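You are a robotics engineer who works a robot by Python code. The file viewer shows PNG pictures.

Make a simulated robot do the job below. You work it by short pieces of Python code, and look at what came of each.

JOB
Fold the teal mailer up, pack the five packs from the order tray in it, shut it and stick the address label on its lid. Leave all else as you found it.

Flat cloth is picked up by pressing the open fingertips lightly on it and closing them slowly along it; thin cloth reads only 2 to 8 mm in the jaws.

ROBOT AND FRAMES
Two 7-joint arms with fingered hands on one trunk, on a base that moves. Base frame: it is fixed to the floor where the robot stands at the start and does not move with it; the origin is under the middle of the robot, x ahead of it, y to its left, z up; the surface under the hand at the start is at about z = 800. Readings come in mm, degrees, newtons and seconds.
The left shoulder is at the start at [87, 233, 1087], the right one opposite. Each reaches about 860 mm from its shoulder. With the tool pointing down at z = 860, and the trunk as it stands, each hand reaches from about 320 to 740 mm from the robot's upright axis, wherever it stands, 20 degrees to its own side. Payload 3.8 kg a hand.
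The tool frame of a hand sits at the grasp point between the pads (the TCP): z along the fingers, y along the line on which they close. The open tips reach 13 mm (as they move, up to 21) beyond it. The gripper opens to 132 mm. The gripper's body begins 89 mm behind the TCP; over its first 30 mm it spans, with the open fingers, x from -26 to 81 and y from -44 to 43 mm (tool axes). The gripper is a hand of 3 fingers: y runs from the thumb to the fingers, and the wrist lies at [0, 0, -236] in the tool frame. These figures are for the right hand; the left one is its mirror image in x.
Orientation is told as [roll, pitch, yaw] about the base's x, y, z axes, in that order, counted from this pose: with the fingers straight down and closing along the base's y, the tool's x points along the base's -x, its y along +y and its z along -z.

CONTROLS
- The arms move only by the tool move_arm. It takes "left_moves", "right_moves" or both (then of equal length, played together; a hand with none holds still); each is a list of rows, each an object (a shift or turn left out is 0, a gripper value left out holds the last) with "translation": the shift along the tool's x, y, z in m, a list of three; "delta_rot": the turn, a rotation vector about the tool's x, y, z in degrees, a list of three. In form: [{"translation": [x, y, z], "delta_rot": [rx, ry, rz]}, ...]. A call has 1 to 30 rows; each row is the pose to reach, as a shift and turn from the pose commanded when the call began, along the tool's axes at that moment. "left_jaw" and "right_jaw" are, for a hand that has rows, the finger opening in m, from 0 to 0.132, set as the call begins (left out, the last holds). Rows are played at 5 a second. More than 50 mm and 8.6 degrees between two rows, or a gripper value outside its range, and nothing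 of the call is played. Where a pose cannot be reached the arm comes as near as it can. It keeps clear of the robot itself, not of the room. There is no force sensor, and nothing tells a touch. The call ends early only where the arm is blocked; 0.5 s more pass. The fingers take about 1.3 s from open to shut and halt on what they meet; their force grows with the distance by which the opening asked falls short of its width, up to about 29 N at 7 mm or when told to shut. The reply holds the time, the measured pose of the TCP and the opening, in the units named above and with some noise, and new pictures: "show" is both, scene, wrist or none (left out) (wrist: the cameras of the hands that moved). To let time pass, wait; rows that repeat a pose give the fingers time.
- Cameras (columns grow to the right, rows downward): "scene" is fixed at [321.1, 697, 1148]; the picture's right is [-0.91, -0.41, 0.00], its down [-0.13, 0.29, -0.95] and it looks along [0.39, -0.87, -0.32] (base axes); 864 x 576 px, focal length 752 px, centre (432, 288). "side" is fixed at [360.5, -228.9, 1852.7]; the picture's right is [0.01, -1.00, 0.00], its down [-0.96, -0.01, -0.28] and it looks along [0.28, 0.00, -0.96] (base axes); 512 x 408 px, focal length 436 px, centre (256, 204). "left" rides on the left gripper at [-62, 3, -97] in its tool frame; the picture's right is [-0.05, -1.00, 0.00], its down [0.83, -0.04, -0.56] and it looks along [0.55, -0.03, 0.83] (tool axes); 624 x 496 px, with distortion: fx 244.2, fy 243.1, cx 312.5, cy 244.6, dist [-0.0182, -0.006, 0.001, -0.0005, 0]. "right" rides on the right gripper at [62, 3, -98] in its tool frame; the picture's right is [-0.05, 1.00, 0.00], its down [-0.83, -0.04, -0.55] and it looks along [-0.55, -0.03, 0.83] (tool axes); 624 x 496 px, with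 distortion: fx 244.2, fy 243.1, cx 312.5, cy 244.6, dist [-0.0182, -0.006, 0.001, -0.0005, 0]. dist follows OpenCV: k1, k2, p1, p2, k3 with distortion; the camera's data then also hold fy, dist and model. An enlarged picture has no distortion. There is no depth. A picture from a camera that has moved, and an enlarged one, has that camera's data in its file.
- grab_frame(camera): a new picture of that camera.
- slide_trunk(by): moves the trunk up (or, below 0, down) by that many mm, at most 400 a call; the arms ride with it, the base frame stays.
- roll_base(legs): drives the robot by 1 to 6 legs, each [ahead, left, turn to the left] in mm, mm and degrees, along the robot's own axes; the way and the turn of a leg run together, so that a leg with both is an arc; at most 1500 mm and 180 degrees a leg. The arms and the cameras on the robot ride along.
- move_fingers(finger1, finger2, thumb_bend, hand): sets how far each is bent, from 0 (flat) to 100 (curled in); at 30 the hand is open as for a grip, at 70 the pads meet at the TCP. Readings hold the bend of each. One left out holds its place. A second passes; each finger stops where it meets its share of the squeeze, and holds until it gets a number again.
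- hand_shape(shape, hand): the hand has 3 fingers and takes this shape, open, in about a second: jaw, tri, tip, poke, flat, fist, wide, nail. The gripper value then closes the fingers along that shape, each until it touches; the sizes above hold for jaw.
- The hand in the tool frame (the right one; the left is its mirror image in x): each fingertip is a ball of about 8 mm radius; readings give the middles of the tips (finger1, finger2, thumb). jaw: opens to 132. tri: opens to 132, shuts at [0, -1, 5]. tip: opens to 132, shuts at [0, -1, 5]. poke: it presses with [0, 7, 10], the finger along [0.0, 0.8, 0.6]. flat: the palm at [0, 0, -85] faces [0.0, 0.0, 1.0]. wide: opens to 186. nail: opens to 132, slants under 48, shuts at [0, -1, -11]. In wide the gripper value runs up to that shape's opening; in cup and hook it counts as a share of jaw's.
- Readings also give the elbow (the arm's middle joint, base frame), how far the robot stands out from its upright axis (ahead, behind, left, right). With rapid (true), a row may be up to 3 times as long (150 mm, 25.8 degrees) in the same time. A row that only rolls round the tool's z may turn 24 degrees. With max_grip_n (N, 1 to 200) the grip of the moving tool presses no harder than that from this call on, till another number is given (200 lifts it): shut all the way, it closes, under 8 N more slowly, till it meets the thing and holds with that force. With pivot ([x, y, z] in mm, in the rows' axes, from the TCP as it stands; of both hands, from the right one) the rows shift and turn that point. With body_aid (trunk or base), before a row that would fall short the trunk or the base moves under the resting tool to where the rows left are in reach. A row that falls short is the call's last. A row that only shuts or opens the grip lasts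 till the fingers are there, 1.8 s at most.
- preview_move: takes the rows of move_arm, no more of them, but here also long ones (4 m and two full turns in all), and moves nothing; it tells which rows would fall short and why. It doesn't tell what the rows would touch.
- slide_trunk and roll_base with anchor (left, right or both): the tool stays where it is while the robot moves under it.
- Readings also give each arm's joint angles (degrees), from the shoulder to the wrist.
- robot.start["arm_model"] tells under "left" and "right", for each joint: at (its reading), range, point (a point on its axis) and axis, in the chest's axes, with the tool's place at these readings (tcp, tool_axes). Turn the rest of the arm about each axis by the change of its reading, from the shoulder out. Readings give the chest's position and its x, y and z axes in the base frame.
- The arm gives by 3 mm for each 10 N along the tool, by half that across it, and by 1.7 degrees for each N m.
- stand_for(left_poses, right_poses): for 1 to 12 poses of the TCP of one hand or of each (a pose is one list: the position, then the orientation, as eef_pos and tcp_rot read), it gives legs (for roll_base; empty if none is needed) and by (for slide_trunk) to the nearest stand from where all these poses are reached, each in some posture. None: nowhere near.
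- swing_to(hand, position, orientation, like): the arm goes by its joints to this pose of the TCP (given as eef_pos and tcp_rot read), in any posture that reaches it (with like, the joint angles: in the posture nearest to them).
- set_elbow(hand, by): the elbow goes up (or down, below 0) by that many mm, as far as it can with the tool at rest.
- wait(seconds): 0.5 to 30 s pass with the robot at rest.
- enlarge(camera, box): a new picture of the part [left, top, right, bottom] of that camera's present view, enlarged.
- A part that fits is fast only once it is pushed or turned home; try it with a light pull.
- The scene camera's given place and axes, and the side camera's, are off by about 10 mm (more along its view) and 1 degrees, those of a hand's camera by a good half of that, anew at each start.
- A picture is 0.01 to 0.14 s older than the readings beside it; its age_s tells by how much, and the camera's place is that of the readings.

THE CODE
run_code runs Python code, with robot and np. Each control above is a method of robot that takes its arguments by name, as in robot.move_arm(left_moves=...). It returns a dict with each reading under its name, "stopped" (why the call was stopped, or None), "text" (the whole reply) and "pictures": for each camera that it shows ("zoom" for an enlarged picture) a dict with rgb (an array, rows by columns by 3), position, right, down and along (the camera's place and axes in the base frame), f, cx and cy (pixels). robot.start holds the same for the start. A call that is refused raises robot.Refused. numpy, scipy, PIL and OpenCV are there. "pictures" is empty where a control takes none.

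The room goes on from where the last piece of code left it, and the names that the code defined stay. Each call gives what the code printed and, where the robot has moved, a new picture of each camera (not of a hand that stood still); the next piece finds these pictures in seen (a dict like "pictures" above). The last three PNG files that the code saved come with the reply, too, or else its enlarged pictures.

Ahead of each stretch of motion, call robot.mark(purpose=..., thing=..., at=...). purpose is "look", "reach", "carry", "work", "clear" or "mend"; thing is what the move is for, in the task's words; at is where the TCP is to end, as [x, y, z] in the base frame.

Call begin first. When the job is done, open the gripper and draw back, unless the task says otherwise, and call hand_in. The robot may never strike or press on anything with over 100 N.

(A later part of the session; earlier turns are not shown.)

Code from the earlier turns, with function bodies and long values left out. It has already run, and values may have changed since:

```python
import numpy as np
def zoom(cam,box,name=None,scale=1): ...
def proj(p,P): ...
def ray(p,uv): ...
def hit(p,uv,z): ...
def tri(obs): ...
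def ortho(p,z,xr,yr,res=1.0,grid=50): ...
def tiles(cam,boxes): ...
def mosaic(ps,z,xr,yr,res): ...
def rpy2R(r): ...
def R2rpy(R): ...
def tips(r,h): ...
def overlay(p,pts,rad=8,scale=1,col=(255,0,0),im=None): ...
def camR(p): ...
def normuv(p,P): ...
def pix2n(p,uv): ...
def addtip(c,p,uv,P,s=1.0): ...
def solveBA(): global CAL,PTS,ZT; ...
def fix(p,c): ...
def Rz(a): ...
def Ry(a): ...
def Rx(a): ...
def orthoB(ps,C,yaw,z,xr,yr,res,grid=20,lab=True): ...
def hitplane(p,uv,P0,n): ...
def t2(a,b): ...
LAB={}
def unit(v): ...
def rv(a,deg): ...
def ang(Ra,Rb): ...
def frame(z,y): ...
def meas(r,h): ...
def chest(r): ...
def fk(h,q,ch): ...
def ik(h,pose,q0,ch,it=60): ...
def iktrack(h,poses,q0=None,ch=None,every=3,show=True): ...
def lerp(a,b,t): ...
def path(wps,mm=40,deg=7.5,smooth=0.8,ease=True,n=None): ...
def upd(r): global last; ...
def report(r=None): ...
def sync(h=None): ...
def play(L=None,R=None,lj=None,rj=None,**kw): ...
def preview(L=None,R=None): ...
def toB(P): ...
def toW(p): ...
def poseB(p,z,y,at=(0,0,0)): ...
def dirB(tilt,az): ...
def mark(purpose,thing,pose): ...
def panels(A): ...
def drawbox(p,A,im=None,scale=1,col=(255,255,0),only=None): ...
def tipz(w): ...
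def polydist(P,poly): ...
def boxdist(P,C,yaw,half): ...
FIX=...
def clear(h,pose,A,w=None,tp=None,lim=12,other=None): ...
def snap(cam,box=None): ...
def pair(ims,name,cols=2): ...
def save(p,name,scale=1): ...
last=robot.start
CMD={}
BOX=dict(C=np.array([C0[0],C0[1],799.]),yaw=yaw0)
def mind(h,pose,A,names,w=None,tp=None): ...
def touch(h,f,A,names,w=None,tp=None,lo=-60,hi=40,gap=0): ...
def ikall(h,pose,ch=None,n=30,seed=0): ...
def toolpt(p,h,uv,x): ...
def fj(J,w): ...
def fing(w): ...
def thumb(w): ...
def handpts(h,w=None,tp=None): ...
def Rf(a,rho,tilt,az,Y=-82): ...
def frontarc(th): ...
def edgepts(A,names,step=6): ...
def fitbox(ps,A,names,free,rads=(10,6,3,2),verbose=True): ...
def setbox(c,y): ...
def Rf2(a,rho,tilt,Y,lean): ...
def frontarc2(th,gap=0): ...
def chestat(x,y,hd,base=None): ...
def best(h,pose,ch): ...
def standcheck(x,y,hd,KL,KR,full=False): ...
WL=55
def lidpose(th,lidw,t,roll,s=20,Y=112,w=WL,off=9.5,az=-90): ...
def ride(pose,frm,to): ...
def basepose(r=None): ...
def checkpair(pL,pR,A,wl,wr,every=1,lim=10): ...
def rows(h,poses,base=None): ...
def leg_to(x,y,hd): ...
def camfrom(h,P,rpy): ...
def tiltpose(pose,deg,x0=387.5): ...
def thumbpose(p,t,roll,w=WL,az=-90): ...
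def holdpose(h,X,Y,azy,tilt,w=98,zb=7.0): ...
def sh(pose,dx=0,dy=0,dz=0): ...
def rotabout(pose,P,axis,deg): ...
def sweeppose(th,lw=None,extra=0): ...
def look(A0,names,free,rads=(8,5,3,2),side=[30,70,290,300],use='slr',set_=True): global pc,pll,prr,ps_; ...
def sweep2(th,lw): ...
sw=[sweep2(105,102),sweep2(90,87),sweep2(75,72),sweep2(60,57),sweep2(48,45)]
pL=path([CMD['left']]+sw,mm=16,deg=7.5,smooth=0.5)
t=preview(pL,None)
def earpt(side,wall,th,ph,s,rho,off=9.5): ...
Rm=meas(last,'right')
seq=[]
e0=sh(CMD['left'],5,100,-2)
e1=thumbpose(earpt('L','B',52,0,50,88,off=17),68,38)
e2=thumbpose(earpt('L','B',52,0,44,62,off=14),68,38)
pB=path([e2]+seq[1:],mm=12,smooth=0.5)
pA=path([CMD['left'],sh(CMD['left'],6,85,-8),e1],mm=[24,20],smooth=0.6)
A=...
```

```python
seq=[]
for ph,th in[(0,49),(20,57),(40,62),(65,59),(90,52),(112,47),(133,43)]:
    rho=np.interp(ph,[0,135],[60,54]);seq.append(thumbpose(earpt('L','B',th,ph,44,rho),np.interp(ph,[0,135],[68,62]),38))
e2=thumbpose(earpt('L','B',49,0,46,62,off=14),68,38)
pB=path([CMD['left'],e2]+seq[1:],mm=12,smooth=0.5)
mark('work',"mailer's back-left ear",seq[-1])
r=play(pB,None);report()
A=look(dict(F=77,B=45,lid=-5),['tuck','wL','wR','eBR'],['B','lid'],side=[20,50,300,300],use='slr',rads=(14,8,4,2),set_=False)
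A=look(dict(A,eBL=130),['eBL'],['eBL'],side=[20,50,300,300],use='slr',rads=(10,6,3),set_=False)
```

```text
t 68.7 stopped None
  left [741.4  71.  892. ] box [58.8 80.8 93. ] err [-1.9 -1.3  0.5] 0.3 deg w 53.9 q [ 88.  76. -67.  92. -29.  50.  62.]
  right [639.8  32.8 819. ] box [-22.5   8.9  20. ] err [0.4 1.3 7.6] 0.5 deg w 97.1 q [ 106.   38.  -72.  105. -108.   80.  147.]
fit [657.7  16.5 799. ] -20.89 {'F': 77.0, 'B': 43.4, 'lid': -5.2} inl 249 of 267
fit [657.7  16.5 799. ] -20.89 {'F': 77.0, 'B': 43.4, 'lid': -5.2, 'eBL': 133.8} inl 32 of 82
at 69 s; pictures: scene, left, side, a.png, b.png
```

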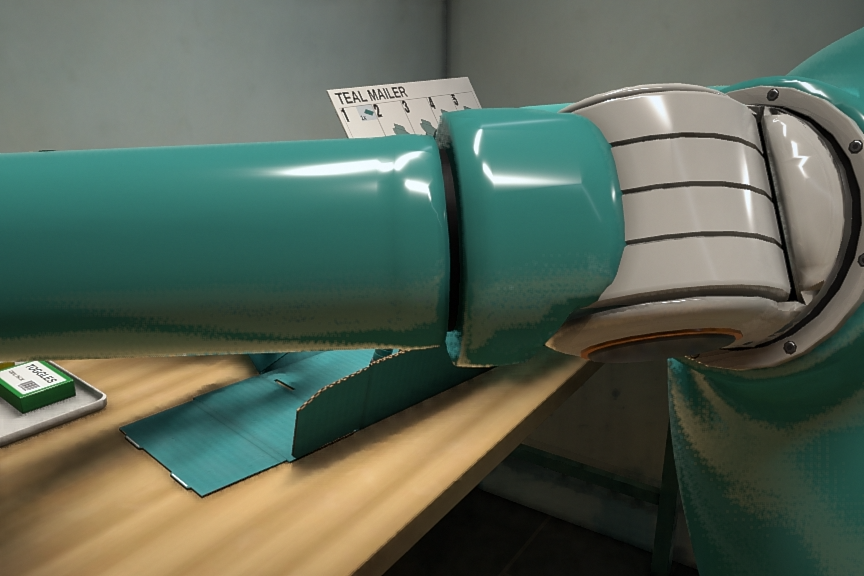

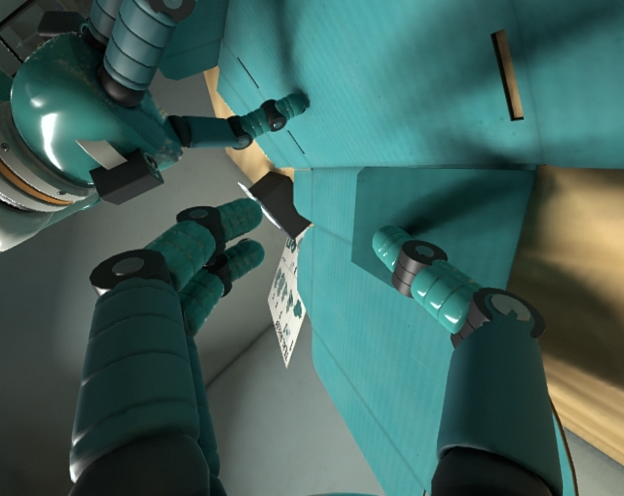

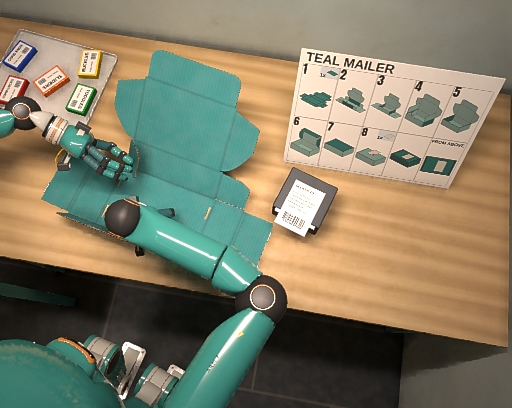

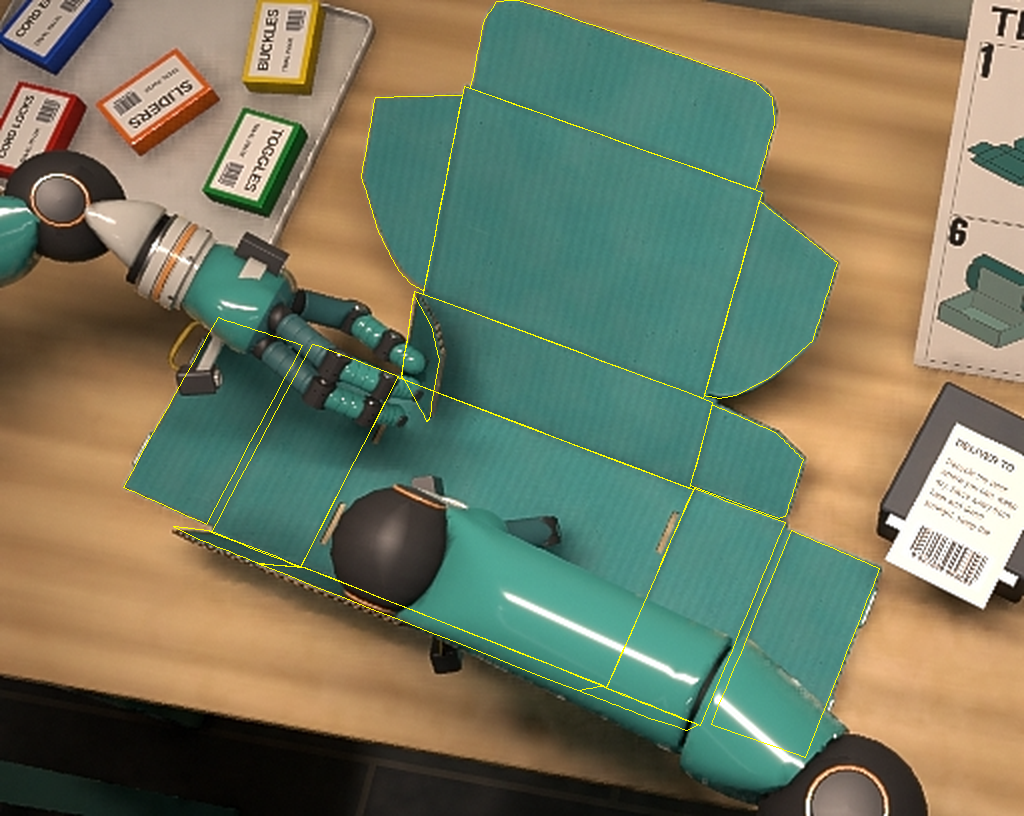

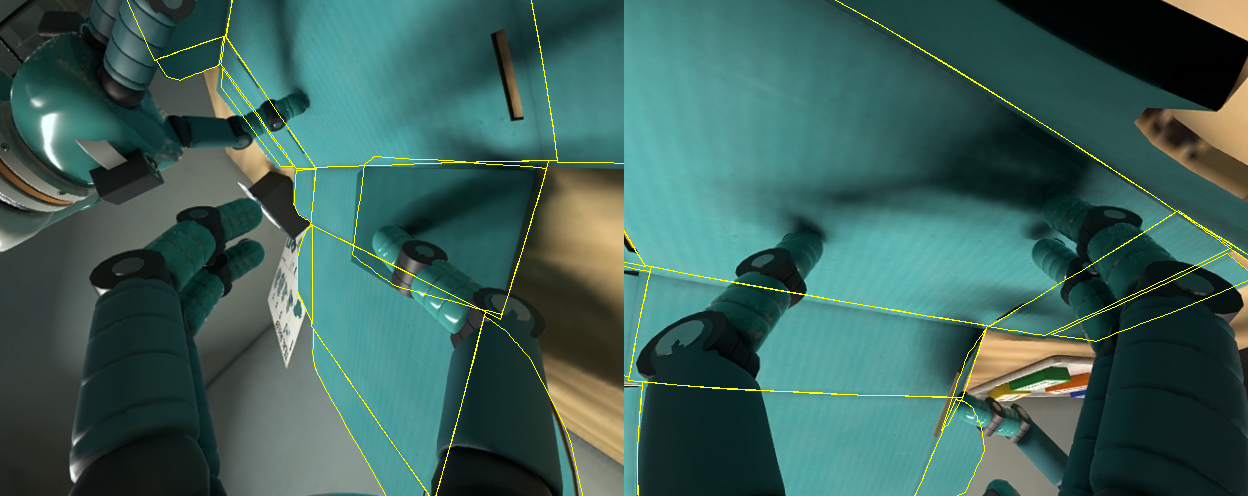

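```python
setbox(toW([0,-1.5,0]),BOX['yaw'])
Rm=meas(last,'right');A=dict(F=77,B=49,lid=-5,eBL=70)
W2=80
out=[thumbpose(earpt('L','B',th,ph,44,rho),t,38) for ph,th,rho,t in[(110,46,56,63),(85,48,58,64),(60,49,66,64)]]
fe=[]
for ph,th in[(0,77),(20,83),(40,86),(65,83),(90,79),(110,75),(128,72)]:
    rho=np.interp(ph,[0,135],[62,56]);p=thumbpose(earpt('L','F',th,ph,48,rho,off=10),np.interp(ph,[0,128],[45,42]),88,w=W2);fe.append(p)
    print(ph,toB(p[0]+p[1]@thumb(W2)),clear('left',p,dict(A,F=th,eFL=ph),W2,other=(Rm,98)))
f0=thumbpose(earpt('L','F',77,0,50,66,off=19),45,88,w=W2)
f1=thumbpose((-112,224,58),46,86,w=W2);f2=thumbpose((-60,228,66),52,72,w=W2);f3=thumbpose((30,200,70),62,48,w=W2)
pA=path([CMD['left']]+out+[f3,f2,f1,f0],mm=[16,18,20,30,35,28,16],smooth=0.5)
print(len(pA));checkpair(pA[7:],None,A,W2,98,lim=8)
pB=path([f0]+fe[1:],mm=13,smooth=0.5)
iktrack('left',pA+pB,every=5);preview(pA+pB,None)
```

```text
0 [-102.54  185.     46.02] ['eFL:thm -6']
20 [-76.43 183.85  50.54] ['eFL:thnail -1']
40 [-54.37 175.56  51.55] ['eFL:thnail -1']
65 [-38.87 157.04  55.16] ['eFL:thnail 0']
90 [-34.22 133.    59.69] ['eFL:thtip 0']
110 [-39.28 112.86  62.64] ['eFL:thtip 0', 'other:thtip 30']
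128 [-48.78  96.21  62.77] ['eFL:thtip 1', 'other:thtip 14']
16
7 L ['eFL:thd 7'] R []
8 L ['eFL:thm 4'] R []
l 0 [ 87.  78. -67.  92. -29.  50.  61.] err 0.0 elbow [ 649.  515. 1061.] wrist [ 817.  275. 1003.]
l 5 [ 77.  89. -61.  95. -21.  56.  47.] err 0.0 elbow [ 613.  571. 1079.] wrist [ 814.  363. 1005.]
l 10 [ 64. 114. -60. 122. -19.  46.  10.] err 0.0 elbow [ 528.  629. 1170.] wrist [ 701.  433. 1025.]
l 15 [ 57. 116. -56. 136. -33.  33.   7.] err 0.1 elbow [ 521.  629. 1181.] wrist [ 634.  407. 1016.]
l 20 [ 59. 106. -48. 128. -45.  41.  23.] err 0.0 elbow [ 554.  621. 1136.] wrist [ 679.  373. 1024.]
l 25 [ 68.  94. -48. 127. -61.  46.  45.] err 0.0 elbow [ 593.  594. 1092.] wrist [ 679.  313. 1038.]
l 28 [ 72.  90. -49. 131. -69.  46.  56.] err 0.1 elbow [ 605.  581. 1080.] wrist [ 656.  289. 1041.]
every row is in reach
left fingertips at the last pose, as now bent (base frame): [[568.0, 158.0, 854.0], [562.0, 141.0, 870.0], [632.0, 126.0, 861.0]]
at 69 s; pictures: scene, side
```

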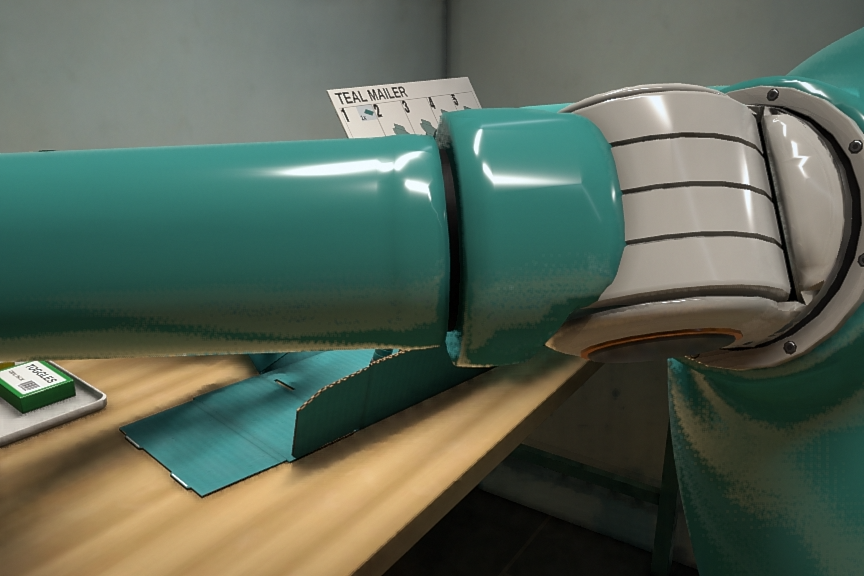

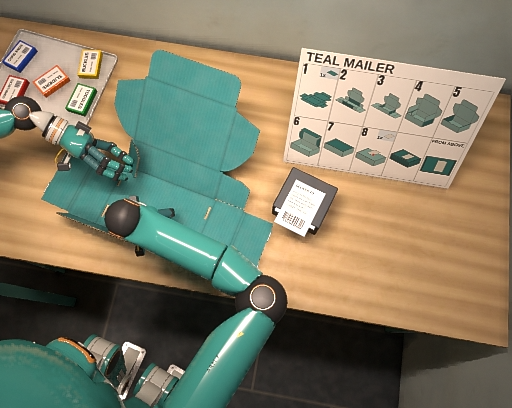

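```python
mark('reach',"mailer's front-left ear",f0)
r=play(pA,None,lj=W2);report()
A=look(dict(A),['tuck','wL','wR','eBR','IR','IL'],['x','y','yaw','B','lid'],side=[20,50,300,300],use='slr',rads=(6,4,2),set_=False)
A=look(dict(A,eBL=70),['eBL','eFL'],['eBL','F'],side=[20,50,300,300],use='slr',rads=(14,8,4,2),set_=False)
import shutil;shutil.copy('a.png','c.png')
mark('work',"mailer's front-left ear",fe[-1])
r=play(pB,None);report()
A2=look(dict(A,eFL=126,F=73),['eFL','F'],['eFL','F'],side=[20,50,300,300],use='slr',rads=(8,4,2),set_=False)
```

```text
t 72.5 stopped None
  left [573.8 249.3 846.8] box [-161.4  189.1   47.8] err [-0.4 -1.3 -2.1] 0.2 deg w 80.3 q [ 62. 116. -60. 137. -34.  34.   9.]
  right [639.7  33.2 817.8] box [-22.7  10.7  18.8] err [0.3 1.7 6.4] 0.4 deg w 98.0 q [ 106.   38.  -72.  106. -108.   80.  147.]
fit [657.5  14.5 799. ] -20.85 {'F': 77.0, 'B': 38.3, 'lid': -2.1, 'eBL': 70.0} inl 273 of 304
fit [657.1  15.1 799. ] -20.89 {'F': 76.0, 'B': 38.3, 'lid': -2.1, 'eBL': 68.4} inl 77 of 120
t 75.6 stopped None
  left [599.6 140.7 865.4] box [-98.5  96.9  66.4] err [-0.3 -0.6 -0.4] 0.3 deg w 80.3 q [ 76.  92. -55. 131. -68.  44.  56.]
  right [639.9  33.2 817.8] box [-22.6  10.8  18.8] err [0.5 1.7 6.4] 0.4 deg w 97.4 q [ 106.   38.  -72.  106. -108.   80.  147.]
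fit [657.1  15.1 799. ] -20.89 {'F': 75.0, 'B': 38.3, 'lid': -2.1, 'eBL': 68.4, 'eFL': 131.7} inl 93 of 124
at 76 s; pictures: scene, left, side, c.png, a.png, b.png
```

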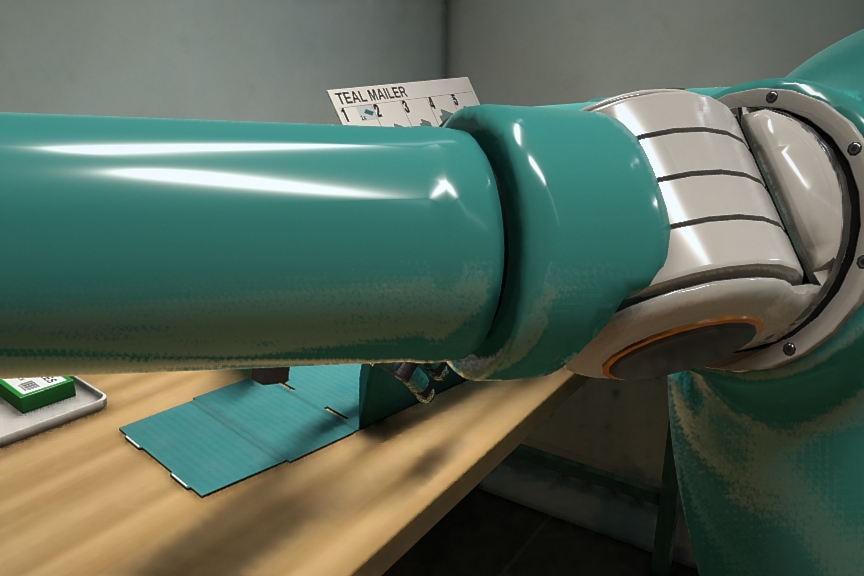

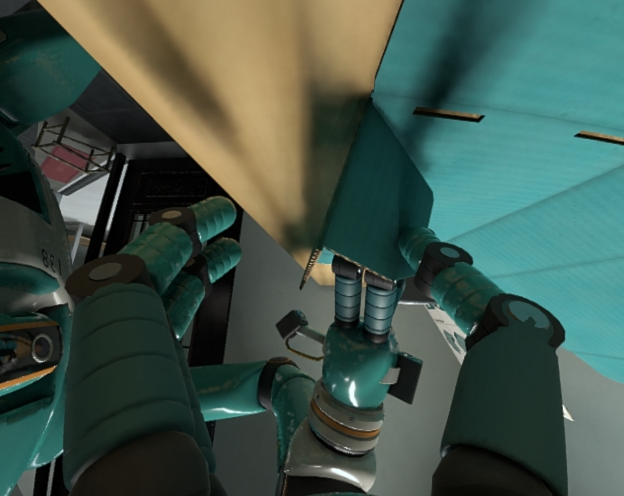

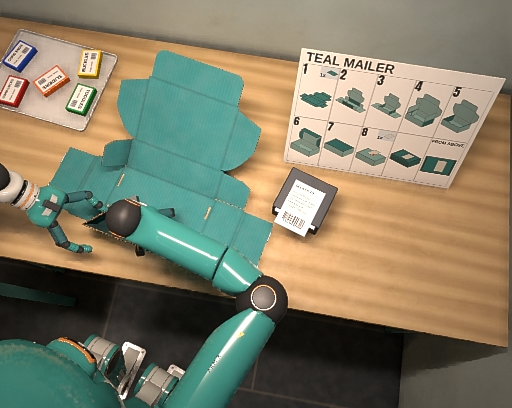

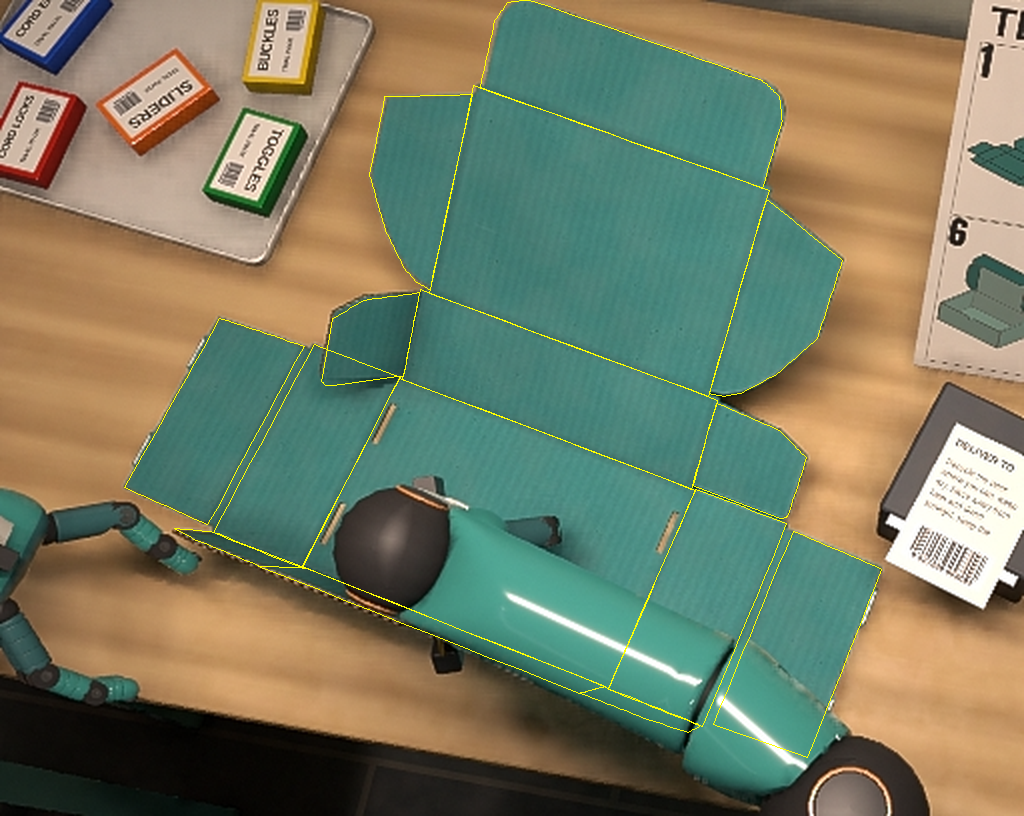

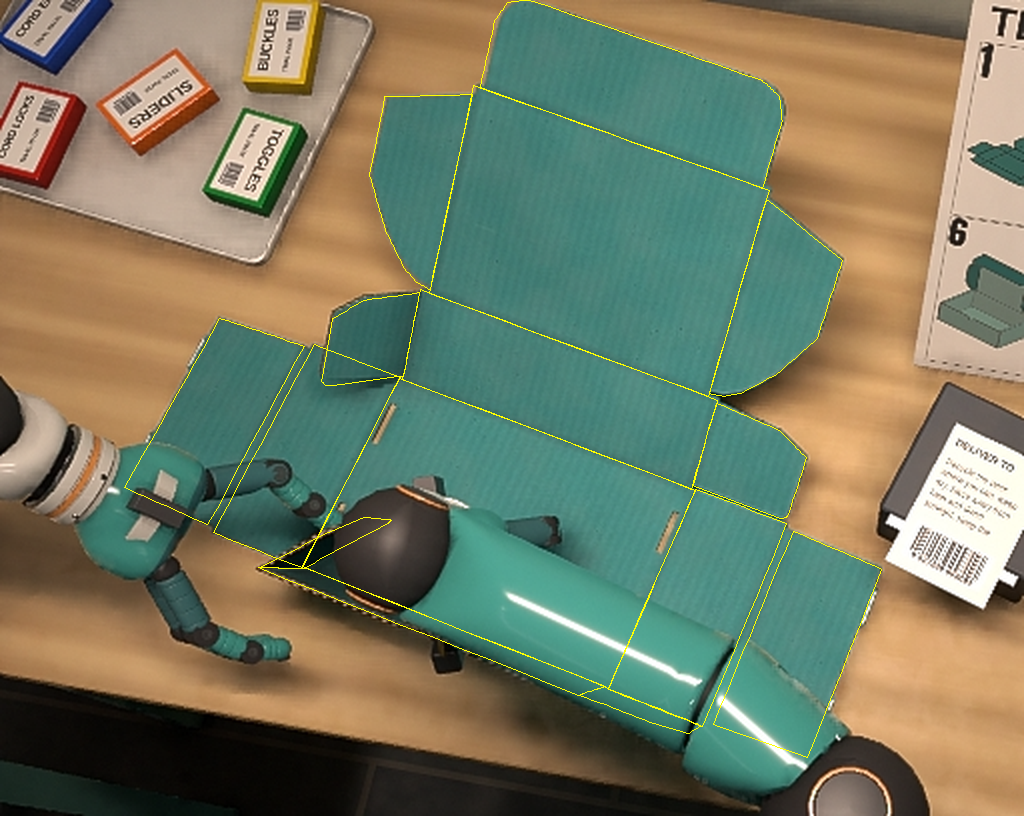

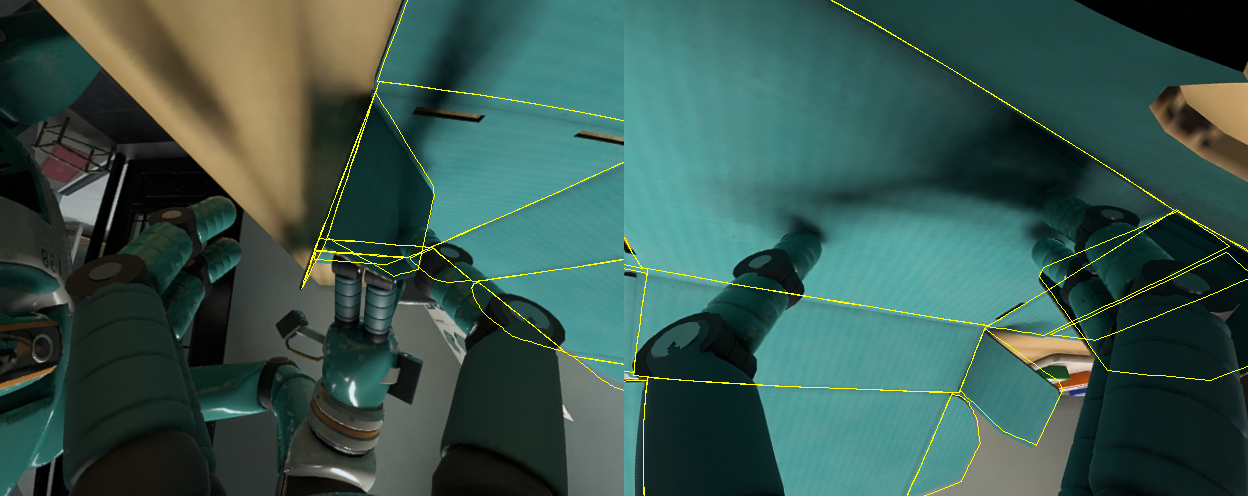

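```python
A=dict(F=76,B=38.3,lid=-2,eBL=68,eFL=68)
print('label',[toB(LAB[k]).round() for k in('lab FL','lab FR','pr FL')])
o=[thumbpose(earpt('L','F',th,ph,s,rho,off=10),t,88,w=W2) for ph,th,s,rho,t in[(108,75,50,58,42),(85,76,54,62,40),(62,76,62,66,38)]]
l1=thumbpose((-30,185,118),30,89,w=W2)
pL=path([CMD['left']]+o+[l1],mm=[16,18,20,25],smooth=0.5)
Rd=sh(CMD['right'],0,45,2.5)
pR=[CMD['right']]*6+path([CMD['right'],sh(CMD['right'],0,4,2.5),Rd],mm=[4,10],smooth=0.4)
checkpair(pL,pR,None,W2,98,lim=0)
t=preview(pL,pR)
if 'short' not in t:
    mark('carry',"mailer (slide it away from the label printer)",Rd)
    r=play(pL,pR);report()
    setbox(toW([0,43,0]),BOX['yaw'])
    A=look(A,['tuck','wL','wR','eBR','IR','IL'],['x','y','yaw','B','lid'],side=[10,40,300,300],use='slr',rads=(14,8,4,2))
    A=look(A,['eBL','eFL','F'],['eBL','F','eFL'],side=[10,40,300,300],use='slr',rads=(10,6,4,2),set_=False)
```

```text
label [array([  65., -285.,   75.]), array([  57., -361.,   76.]), array([ 100., -268.,   73.])]
0 L ['other:thtip 23'] R ['table:f1nail -3']
1 L [] R ['table:f1nail -3']
2 L [] R ['table:f1nail -3']
3 L [] R ['table:f1nail -3']
4 L [] R ['table:f1nail -3']
5 L [] R ['table:f1nail -3']
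6 L [] R ['table:f1nail -2']
7 L [] R ['table:f1nail -1']
8 L [] R ['table:f1nail -1']
9 L [] R ['table:f1nail -1']
10 L [] R ['table:f1nail -1']
11 L [] R ['table:f1nail -1']
12 L [] R ['table:f1nail -1']
every row is in reach
left fingertips at the last pose, as now bent (base frame): [[606.0, 241.0, 910.0], [599.0, 221.0, 922.0], [694.0, 198.0, 916.0]]
right fingertips at the last pose, as now bent (base frame): [[636.0, 130.0, 807.0], [659.0, 133.0, 813.0], [666.0, 17.0, 807.0]]
t 78.7 stopped None
  left [650.  216.3 921.6] box [-78.4 185.5 122.6] err [ 1.  -1.1  0.8] 0.3 deg w 80.2 q [ 81. 101. -49. 125. -58.  63.  48.]
  right [654.9  71.4 817.9] box [-22.2  51.8  18.9] err [-0.5 -2.2  4. ] 0.4 deg w 97.3 q [ 107.   30.  -73.   99. -109.   81.  148.]
fit [670.5  45.6 799. ] -20.77 {'F': 76.0, 'B': 46.1, 'lid': -14.8, 'eBL': 68.0, 'eFL': 68.0} inl 135 of 164
fit [670.5  45.6 799. ] -20.77 {'F': 71.7, 'B': 46.1, 'lid': -14.8, 'eBL': 67.3, 'eFL': 62.1} inl 91 of 118
at 79 s; pictures: scene, right, left, side, a.png, b.png
```

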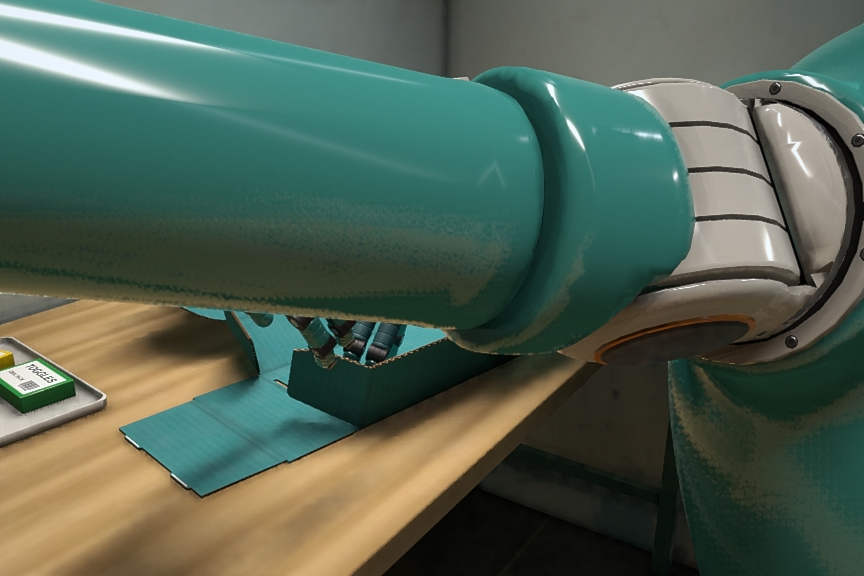

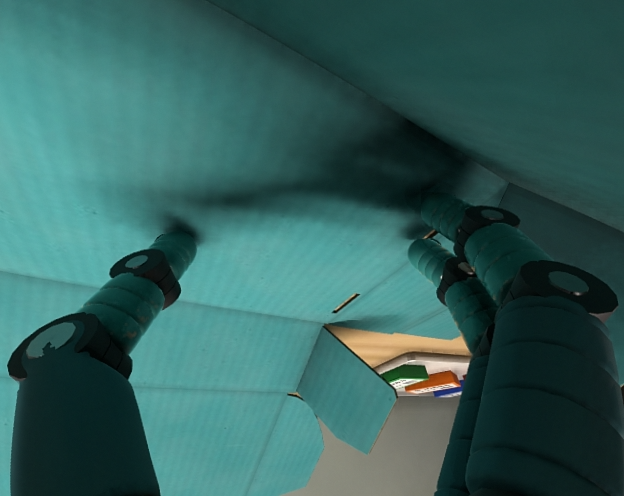

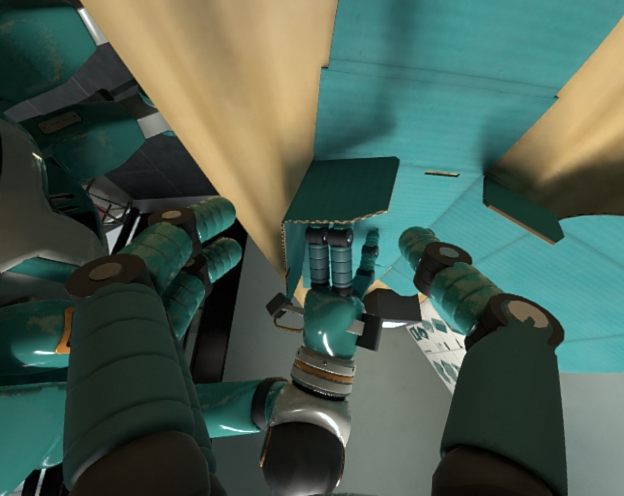

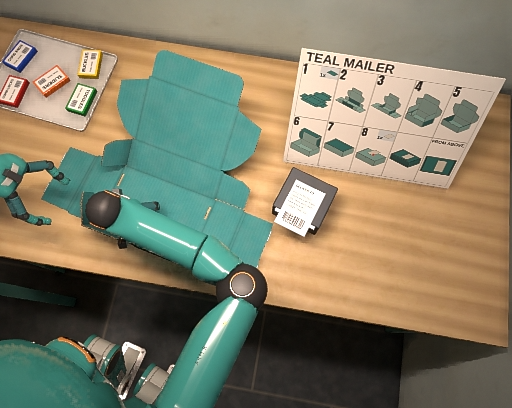

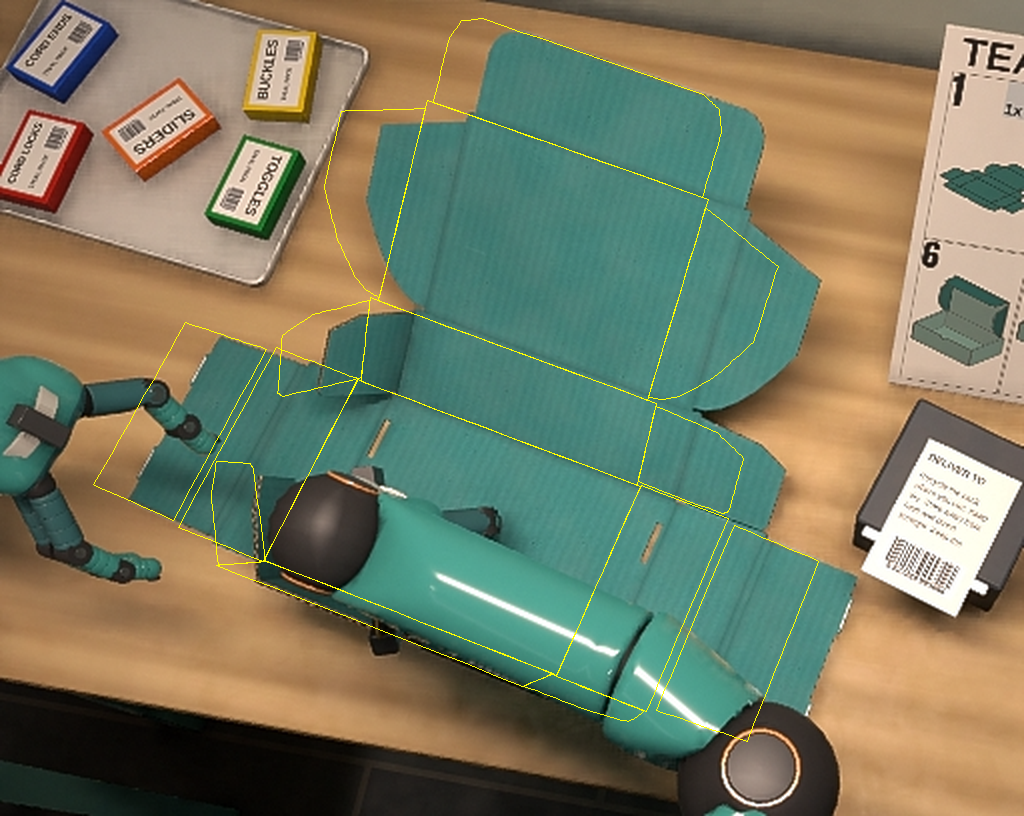

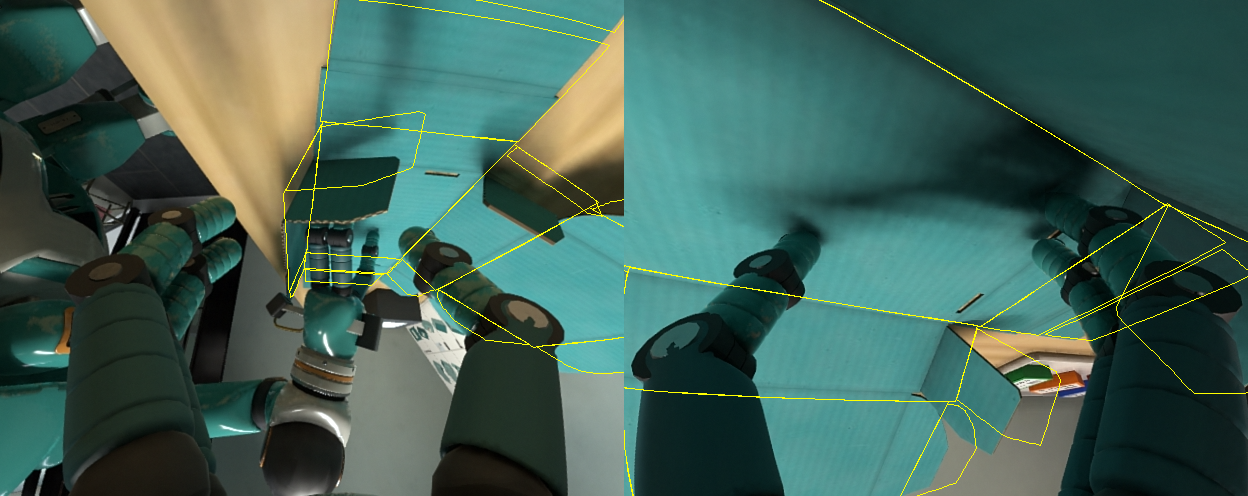

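```python
setbox([657.3,14.8,799],-20.87)
A=dict(F=76,B=38.3,lid=-2,eBL=68,eFL=68)
A=look(A,['tuck','wL','wR','eBR','IR','IL'],['x','y','yaw','B','lid'],side=[10,40,300,300],use='slr',rads=(6,4,2))
A=look(A,['eBL','eFL','F'],['eBL','F','eFL'],side=[10,40,300,300],use='slr',rads=(8,6,4,2),set_=False)
FIX['printer']=(np.array([676.,-348,836]),-27.0,np.array([57,60,38]))
FIX['label']=(np.array([649.7,-334.3,874.5]),-26.7,np.array([57,38,1.5]))
def rthumb(p,t,roll,w=WL,az=90):
    z=dirB(t,az);v=rv(z,-roll)@dirB(t+90,az);return poseB(p,z,v,at=thumb(w))
def dists(h,pose,A,w):
    S_,nm=handpts(h,w);W=S_[:,:3]@pose[1].T+pose[0];B=toB(W)
    d={n:(polydist(B,poly)-S_[:,3]).min() for n,poly in panels(A).items()}
    d.update({n:(boxdist(W,C,y,hf)-S_[:,3]).min() for n,(C,y,hf) in FIX.items()});return d
res=[]
for t in(35,40,45,50,55,60):
  for az in(45,55,65,75,90):
    for roll in(-20,0,20,40):
        p=rthumb(earpt('R','B',38,0,52,66,off=17),t,roll,az=az);d=dists('right',p,A,WL)
        res.append((min(d['label']-20,d['printer']-20,d['table']*3,d['eBR']*4,d['wR']*2,d['IR']*2,d['SR']*2),t,az,roll,{k:round(d[k]) for k in('label','printer','table','eBR','wR','IR')}))
res.sort(key=lambda x:-x[0])
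for x in res[:10]: print(x)
```

```text
fit [657.5  14.8 799. ] -20.92 {'F': 76.0, 'B': 38.6, 'lid': -3.3, 'eBL': 68.0, 'eFL': 68.0} inl 344 of 375
fit [657.5  14.8 799. ] -20.92 {'F': 72.5, 'B': 38.6, 'lid': -3.3, 'eBL': 69.4, 'eFL': 67.2} inl 168 of 208
(np.float64(-3.6925938014879165), 40, 90, 20, {'label': 31, 'printer': 19, 'table': 9, 'eBR': -1, 'wR': 19, 'IR': 51})
(np.float64(-3.8497016061248317), 35, 90, 40, {'label': 17, 'printer': 25, 'table': 10, 'eBR': -1, 'wR': 40, 'IR': 51})
(np.float64(-7.323578014112179), 45, 90, 0, {'label': 23, 'printer': 13, 'table': 9, 'eBR': -1, 'wR': 5, 'IR': 50})
(np.float64(-7.763281262744506), 35, 90, 20, {'label': 41, 'printer': 24, 'table': 9, 'eBR': -2, 'wR': 17, 'IR': 51})
(np.float64(-7.956446481869428), 45, 90, 20, {'label': 21, 'printer': 12, 'table': 9, 'eBR': 0, 'wR': 23, 'IR': 51})
(np.float64(-8.015147335186882), 40, 90, 0, {'label': 33, 'printer': 18, 'table': 9, 'eBR': -2, 'wR': 1, 'IR': 51})
(np.float64(-9.950112993712317), 45, 75, 40, {'label': 20, 'printer': 10, 'table': 10, 'eBR': -2, 'wR': 29, 'IR': 49})
(np.float64(-10.491896140660728), 45, 75, 20, {'label': 23, 'printer': 13, 'table': 9, 'eBR': -3, 'wR': 12, 'IR': 48})
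(np.float64(-12.158897572986195), 40, 90, 40, {'label': 8, 'printer': 17, 'table': 10, 'eBR': 0, 'wR': 41, 'IR': 51})
(np.float64(-12.82813021615776), 35, 90, 0, {'label': 42, 'printer': 24, 'table': 9, 'eBR': -3, 'wR': -3, 'IR': 51})
at 79 s; pictures: a.png, b.png
```

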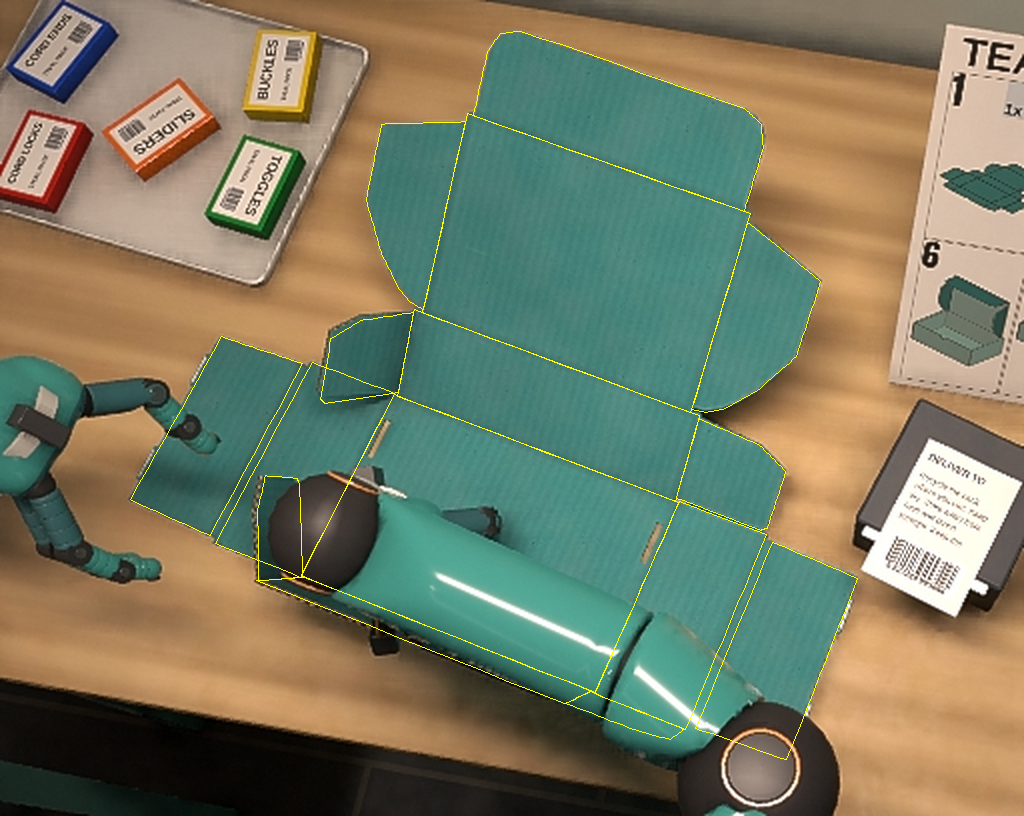

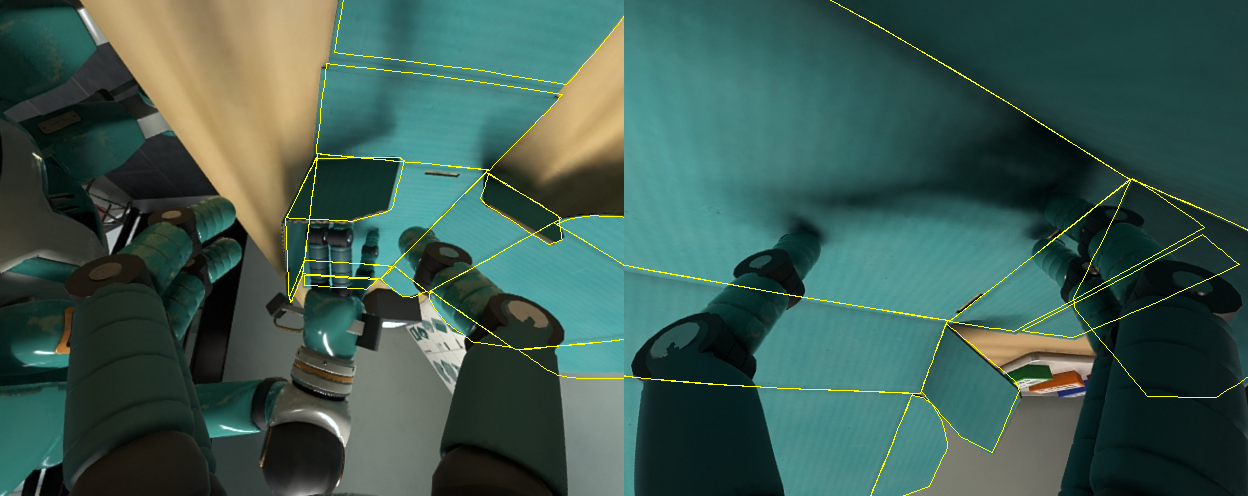

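```python
A=dict(F=74,B=38.6,lid=-3,eBL=69,eFL=67)
Rm=CMD['right']
r1=sh(Rm,8,-8,112)
r2=rthumb((95,-120,135),22,28)
r3=rthumb(earpt('R','B',38.6,0,92,60,off=-45),35,25)
r4=rthumb(earpt('R','B',38.6,0,92,62,off=15),37,25)
r5=rthumb(earpt('R','B',38.6,0,56,64,off=18),38,25)
pR=path([Rm,r1,r2,r3,r4,r5],mm=[30,40,35,20,13],smooth=0.45)
zL=Rx(-14)@dirB(-3,0);yL=Rx(-14)@-dirB(87,0)
Lh=poseB((9,-35,7),zL,yL,at=thumb(132))
l2=sh(Lh,0,10,105);l3=sh(Lh,0,0,22)
pL=[CMD['left']]*5+path([CMD['left'],l2,l3,Lh],mm=[35,25,7],smooth=0.5)
print(len(pL),len(pR),toB(Lh[0]+Lh[1]@fing(132)))
checkpair(pL,pR,A,132,WL,lim=8)
iktrack('right',pR,every=5);iktrack('left',pL,every=6);preview(pL,pR)
```

```text
19 17 [-139.85  -33.36   13.6 ]
12 L [] R ['printer:thp 35']
13 L [] R ['printer:thp 31']
14 L [] R ['printer:thp 29']
15 L [] R ['eBR:thd 5', 'printer:thp 25']
16 L ['base:thtip 6', 'F:f1p 3'] R ['eBR:thm 1', 'printer:thp 24']
17 L ['base:thtip -1', 'F:f1p -1', 'table:thtip 2'] R ['eBR:thm 1', 'printer:thp 24']
18 L ['base:thtip -4', 'F:f1p -3', 'table:thtip -1'] R ['eBR:thm 1', 'printer:thp 24']
r 0 [ 107.   30.  -71.   99. -108.   82.  147.] err 0.1 elbow [ 444. -205. 1048.] wrist [ 593.   53. 1056.]
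r 5 [114.  43. -64.  92. -88.  84. 131.] err 0.0 elbow [ 414. -254. 1108.] wrist [ 626.  -50. 1162.]
r 10 [102.  53. -58.  64. -67.  81.  93.] err 0.0 elbow [ 363. -306. 1066.] wrist [ 660. -297. 1106.]
r 15 [ 97.  50. -59.  57. -65.  77.  84.] err 0.0 elbow [ 367. -299. 1035.] wrist [ 666. -317. 1036.]
r 16 [ 96.  50. -59.  59. -65.  76.  85.] err 0.0 elbow [ 362. -303. 1033.] wrist [ 661. -317. 1031.]
l 0 [ 81. 101. -49. 125. -58.  63.  47.] err 0.0 elbow [ 575.  603. 1141.] wrist [ 691.  328. 1125.]
l 6 [ 88.  89. -50. 125. -68.  70.  63.] err 0.0 elbow [ 620.  559. 1112.] wrist [ 674.  265. 1132.]
l 12 [109.  52. -68. 110. -82.  80.  87.] err 0.0 elbow [ 683.  354. 1097.] wrist [ 619.   62. 1118.]
l 18 [104.  49. -74. 110. -90.  73.  86.] err 0.0 elbow [ 682.  347. 1062.] wrist [ 616.   56. 1043.]
every row is in reach
left fingertips at the last pose, as now bent (base frame): [[543.0, 35.0, 808.0], [534.0, 13.0, 814.0], [629.0, -12.0, 807.0]]
right fingertips at the last pose, as now bent (base frame): [[694.0, -128.0, 870.0], [718.0, -131.0, 875.0], [722.0, -226.0, 807.0]]
at 79 s; pictures: scene, side
```

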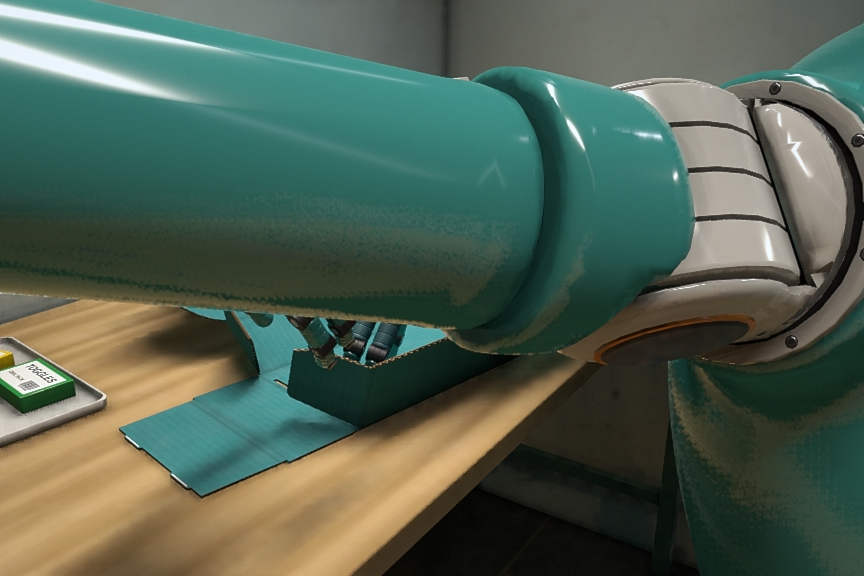

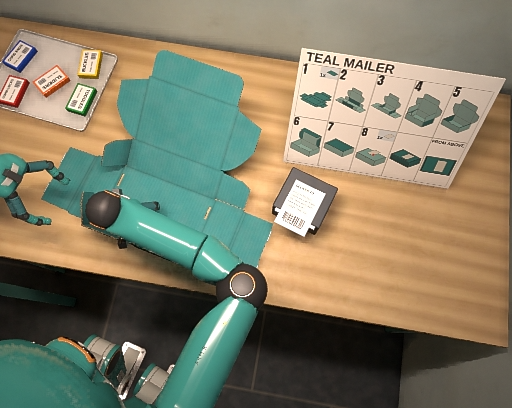

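```python
Lh=poseB((1,-35,7),zL,yL,at=thumb(132));l2=sh(Lh,0,10,105);l3=sh(Lh,0,0,22)
pL=[CMD['left']]*4+path([CMD['left'],l2,l3,Lh],mm=[38,28,7],smooth=0.5)
pR=path([Rm,r1,r2,r3],mm=[30,35,25],smooth=0.45)
checkpair(pL,pR,A,132,WL,lim=8)
mark('reach',"mailer's base (left, to hold it) and back-right ear (right)",r3)
r=play(pL,pR,lj=132,rj=WL);report();print(toB(tips(r,'left')))
A=look(A,['tuck','wL','wR','eBR','IR','IL'],['x','y','yaw','B','lid'],side=[10,40,300,300],use='slr',rads=(6,4,2))
```

```text
14 L ['base:thtip 6'] R []
15 L ['base:thtip -1', 'F:f1p 5', 'table:thtip 2'] R []
16 L ['base:thtip -4', 'F:f1p 3', 'table:thtip -1'] R []
t 83.3 stopped None
  left [576.2   9.2 817.3] box [-74.  -34.3  18.3] err [-0.7 -1.   3.6] 1.3 deg w 131.5 q [100.  49. -69. 112. -94.  77.  89.]
  right [ 704.7 -169.5  913.7] box [ 109.9 -155.3  114.7] err [ 0.5  2.4 -1.5] 0.3 deg w 55.0 q [ 98.  51. -49.  65. -73.  85.  95.]
[[-148.62  -23.22   13.32]
 [-148.48  -46.78   17.66]
 [   2.66  -36.37   11.95]]
fit [657.2  14.8 799. ] -20.89 {'F': 74.0, 'B': 36.6, 'lid': -1.6, 'eBL': 69.0, 'eFL': 67.0} inl 331 of 396
at 83 s; pictures: scene, right, left, side, a.png, b.png
```

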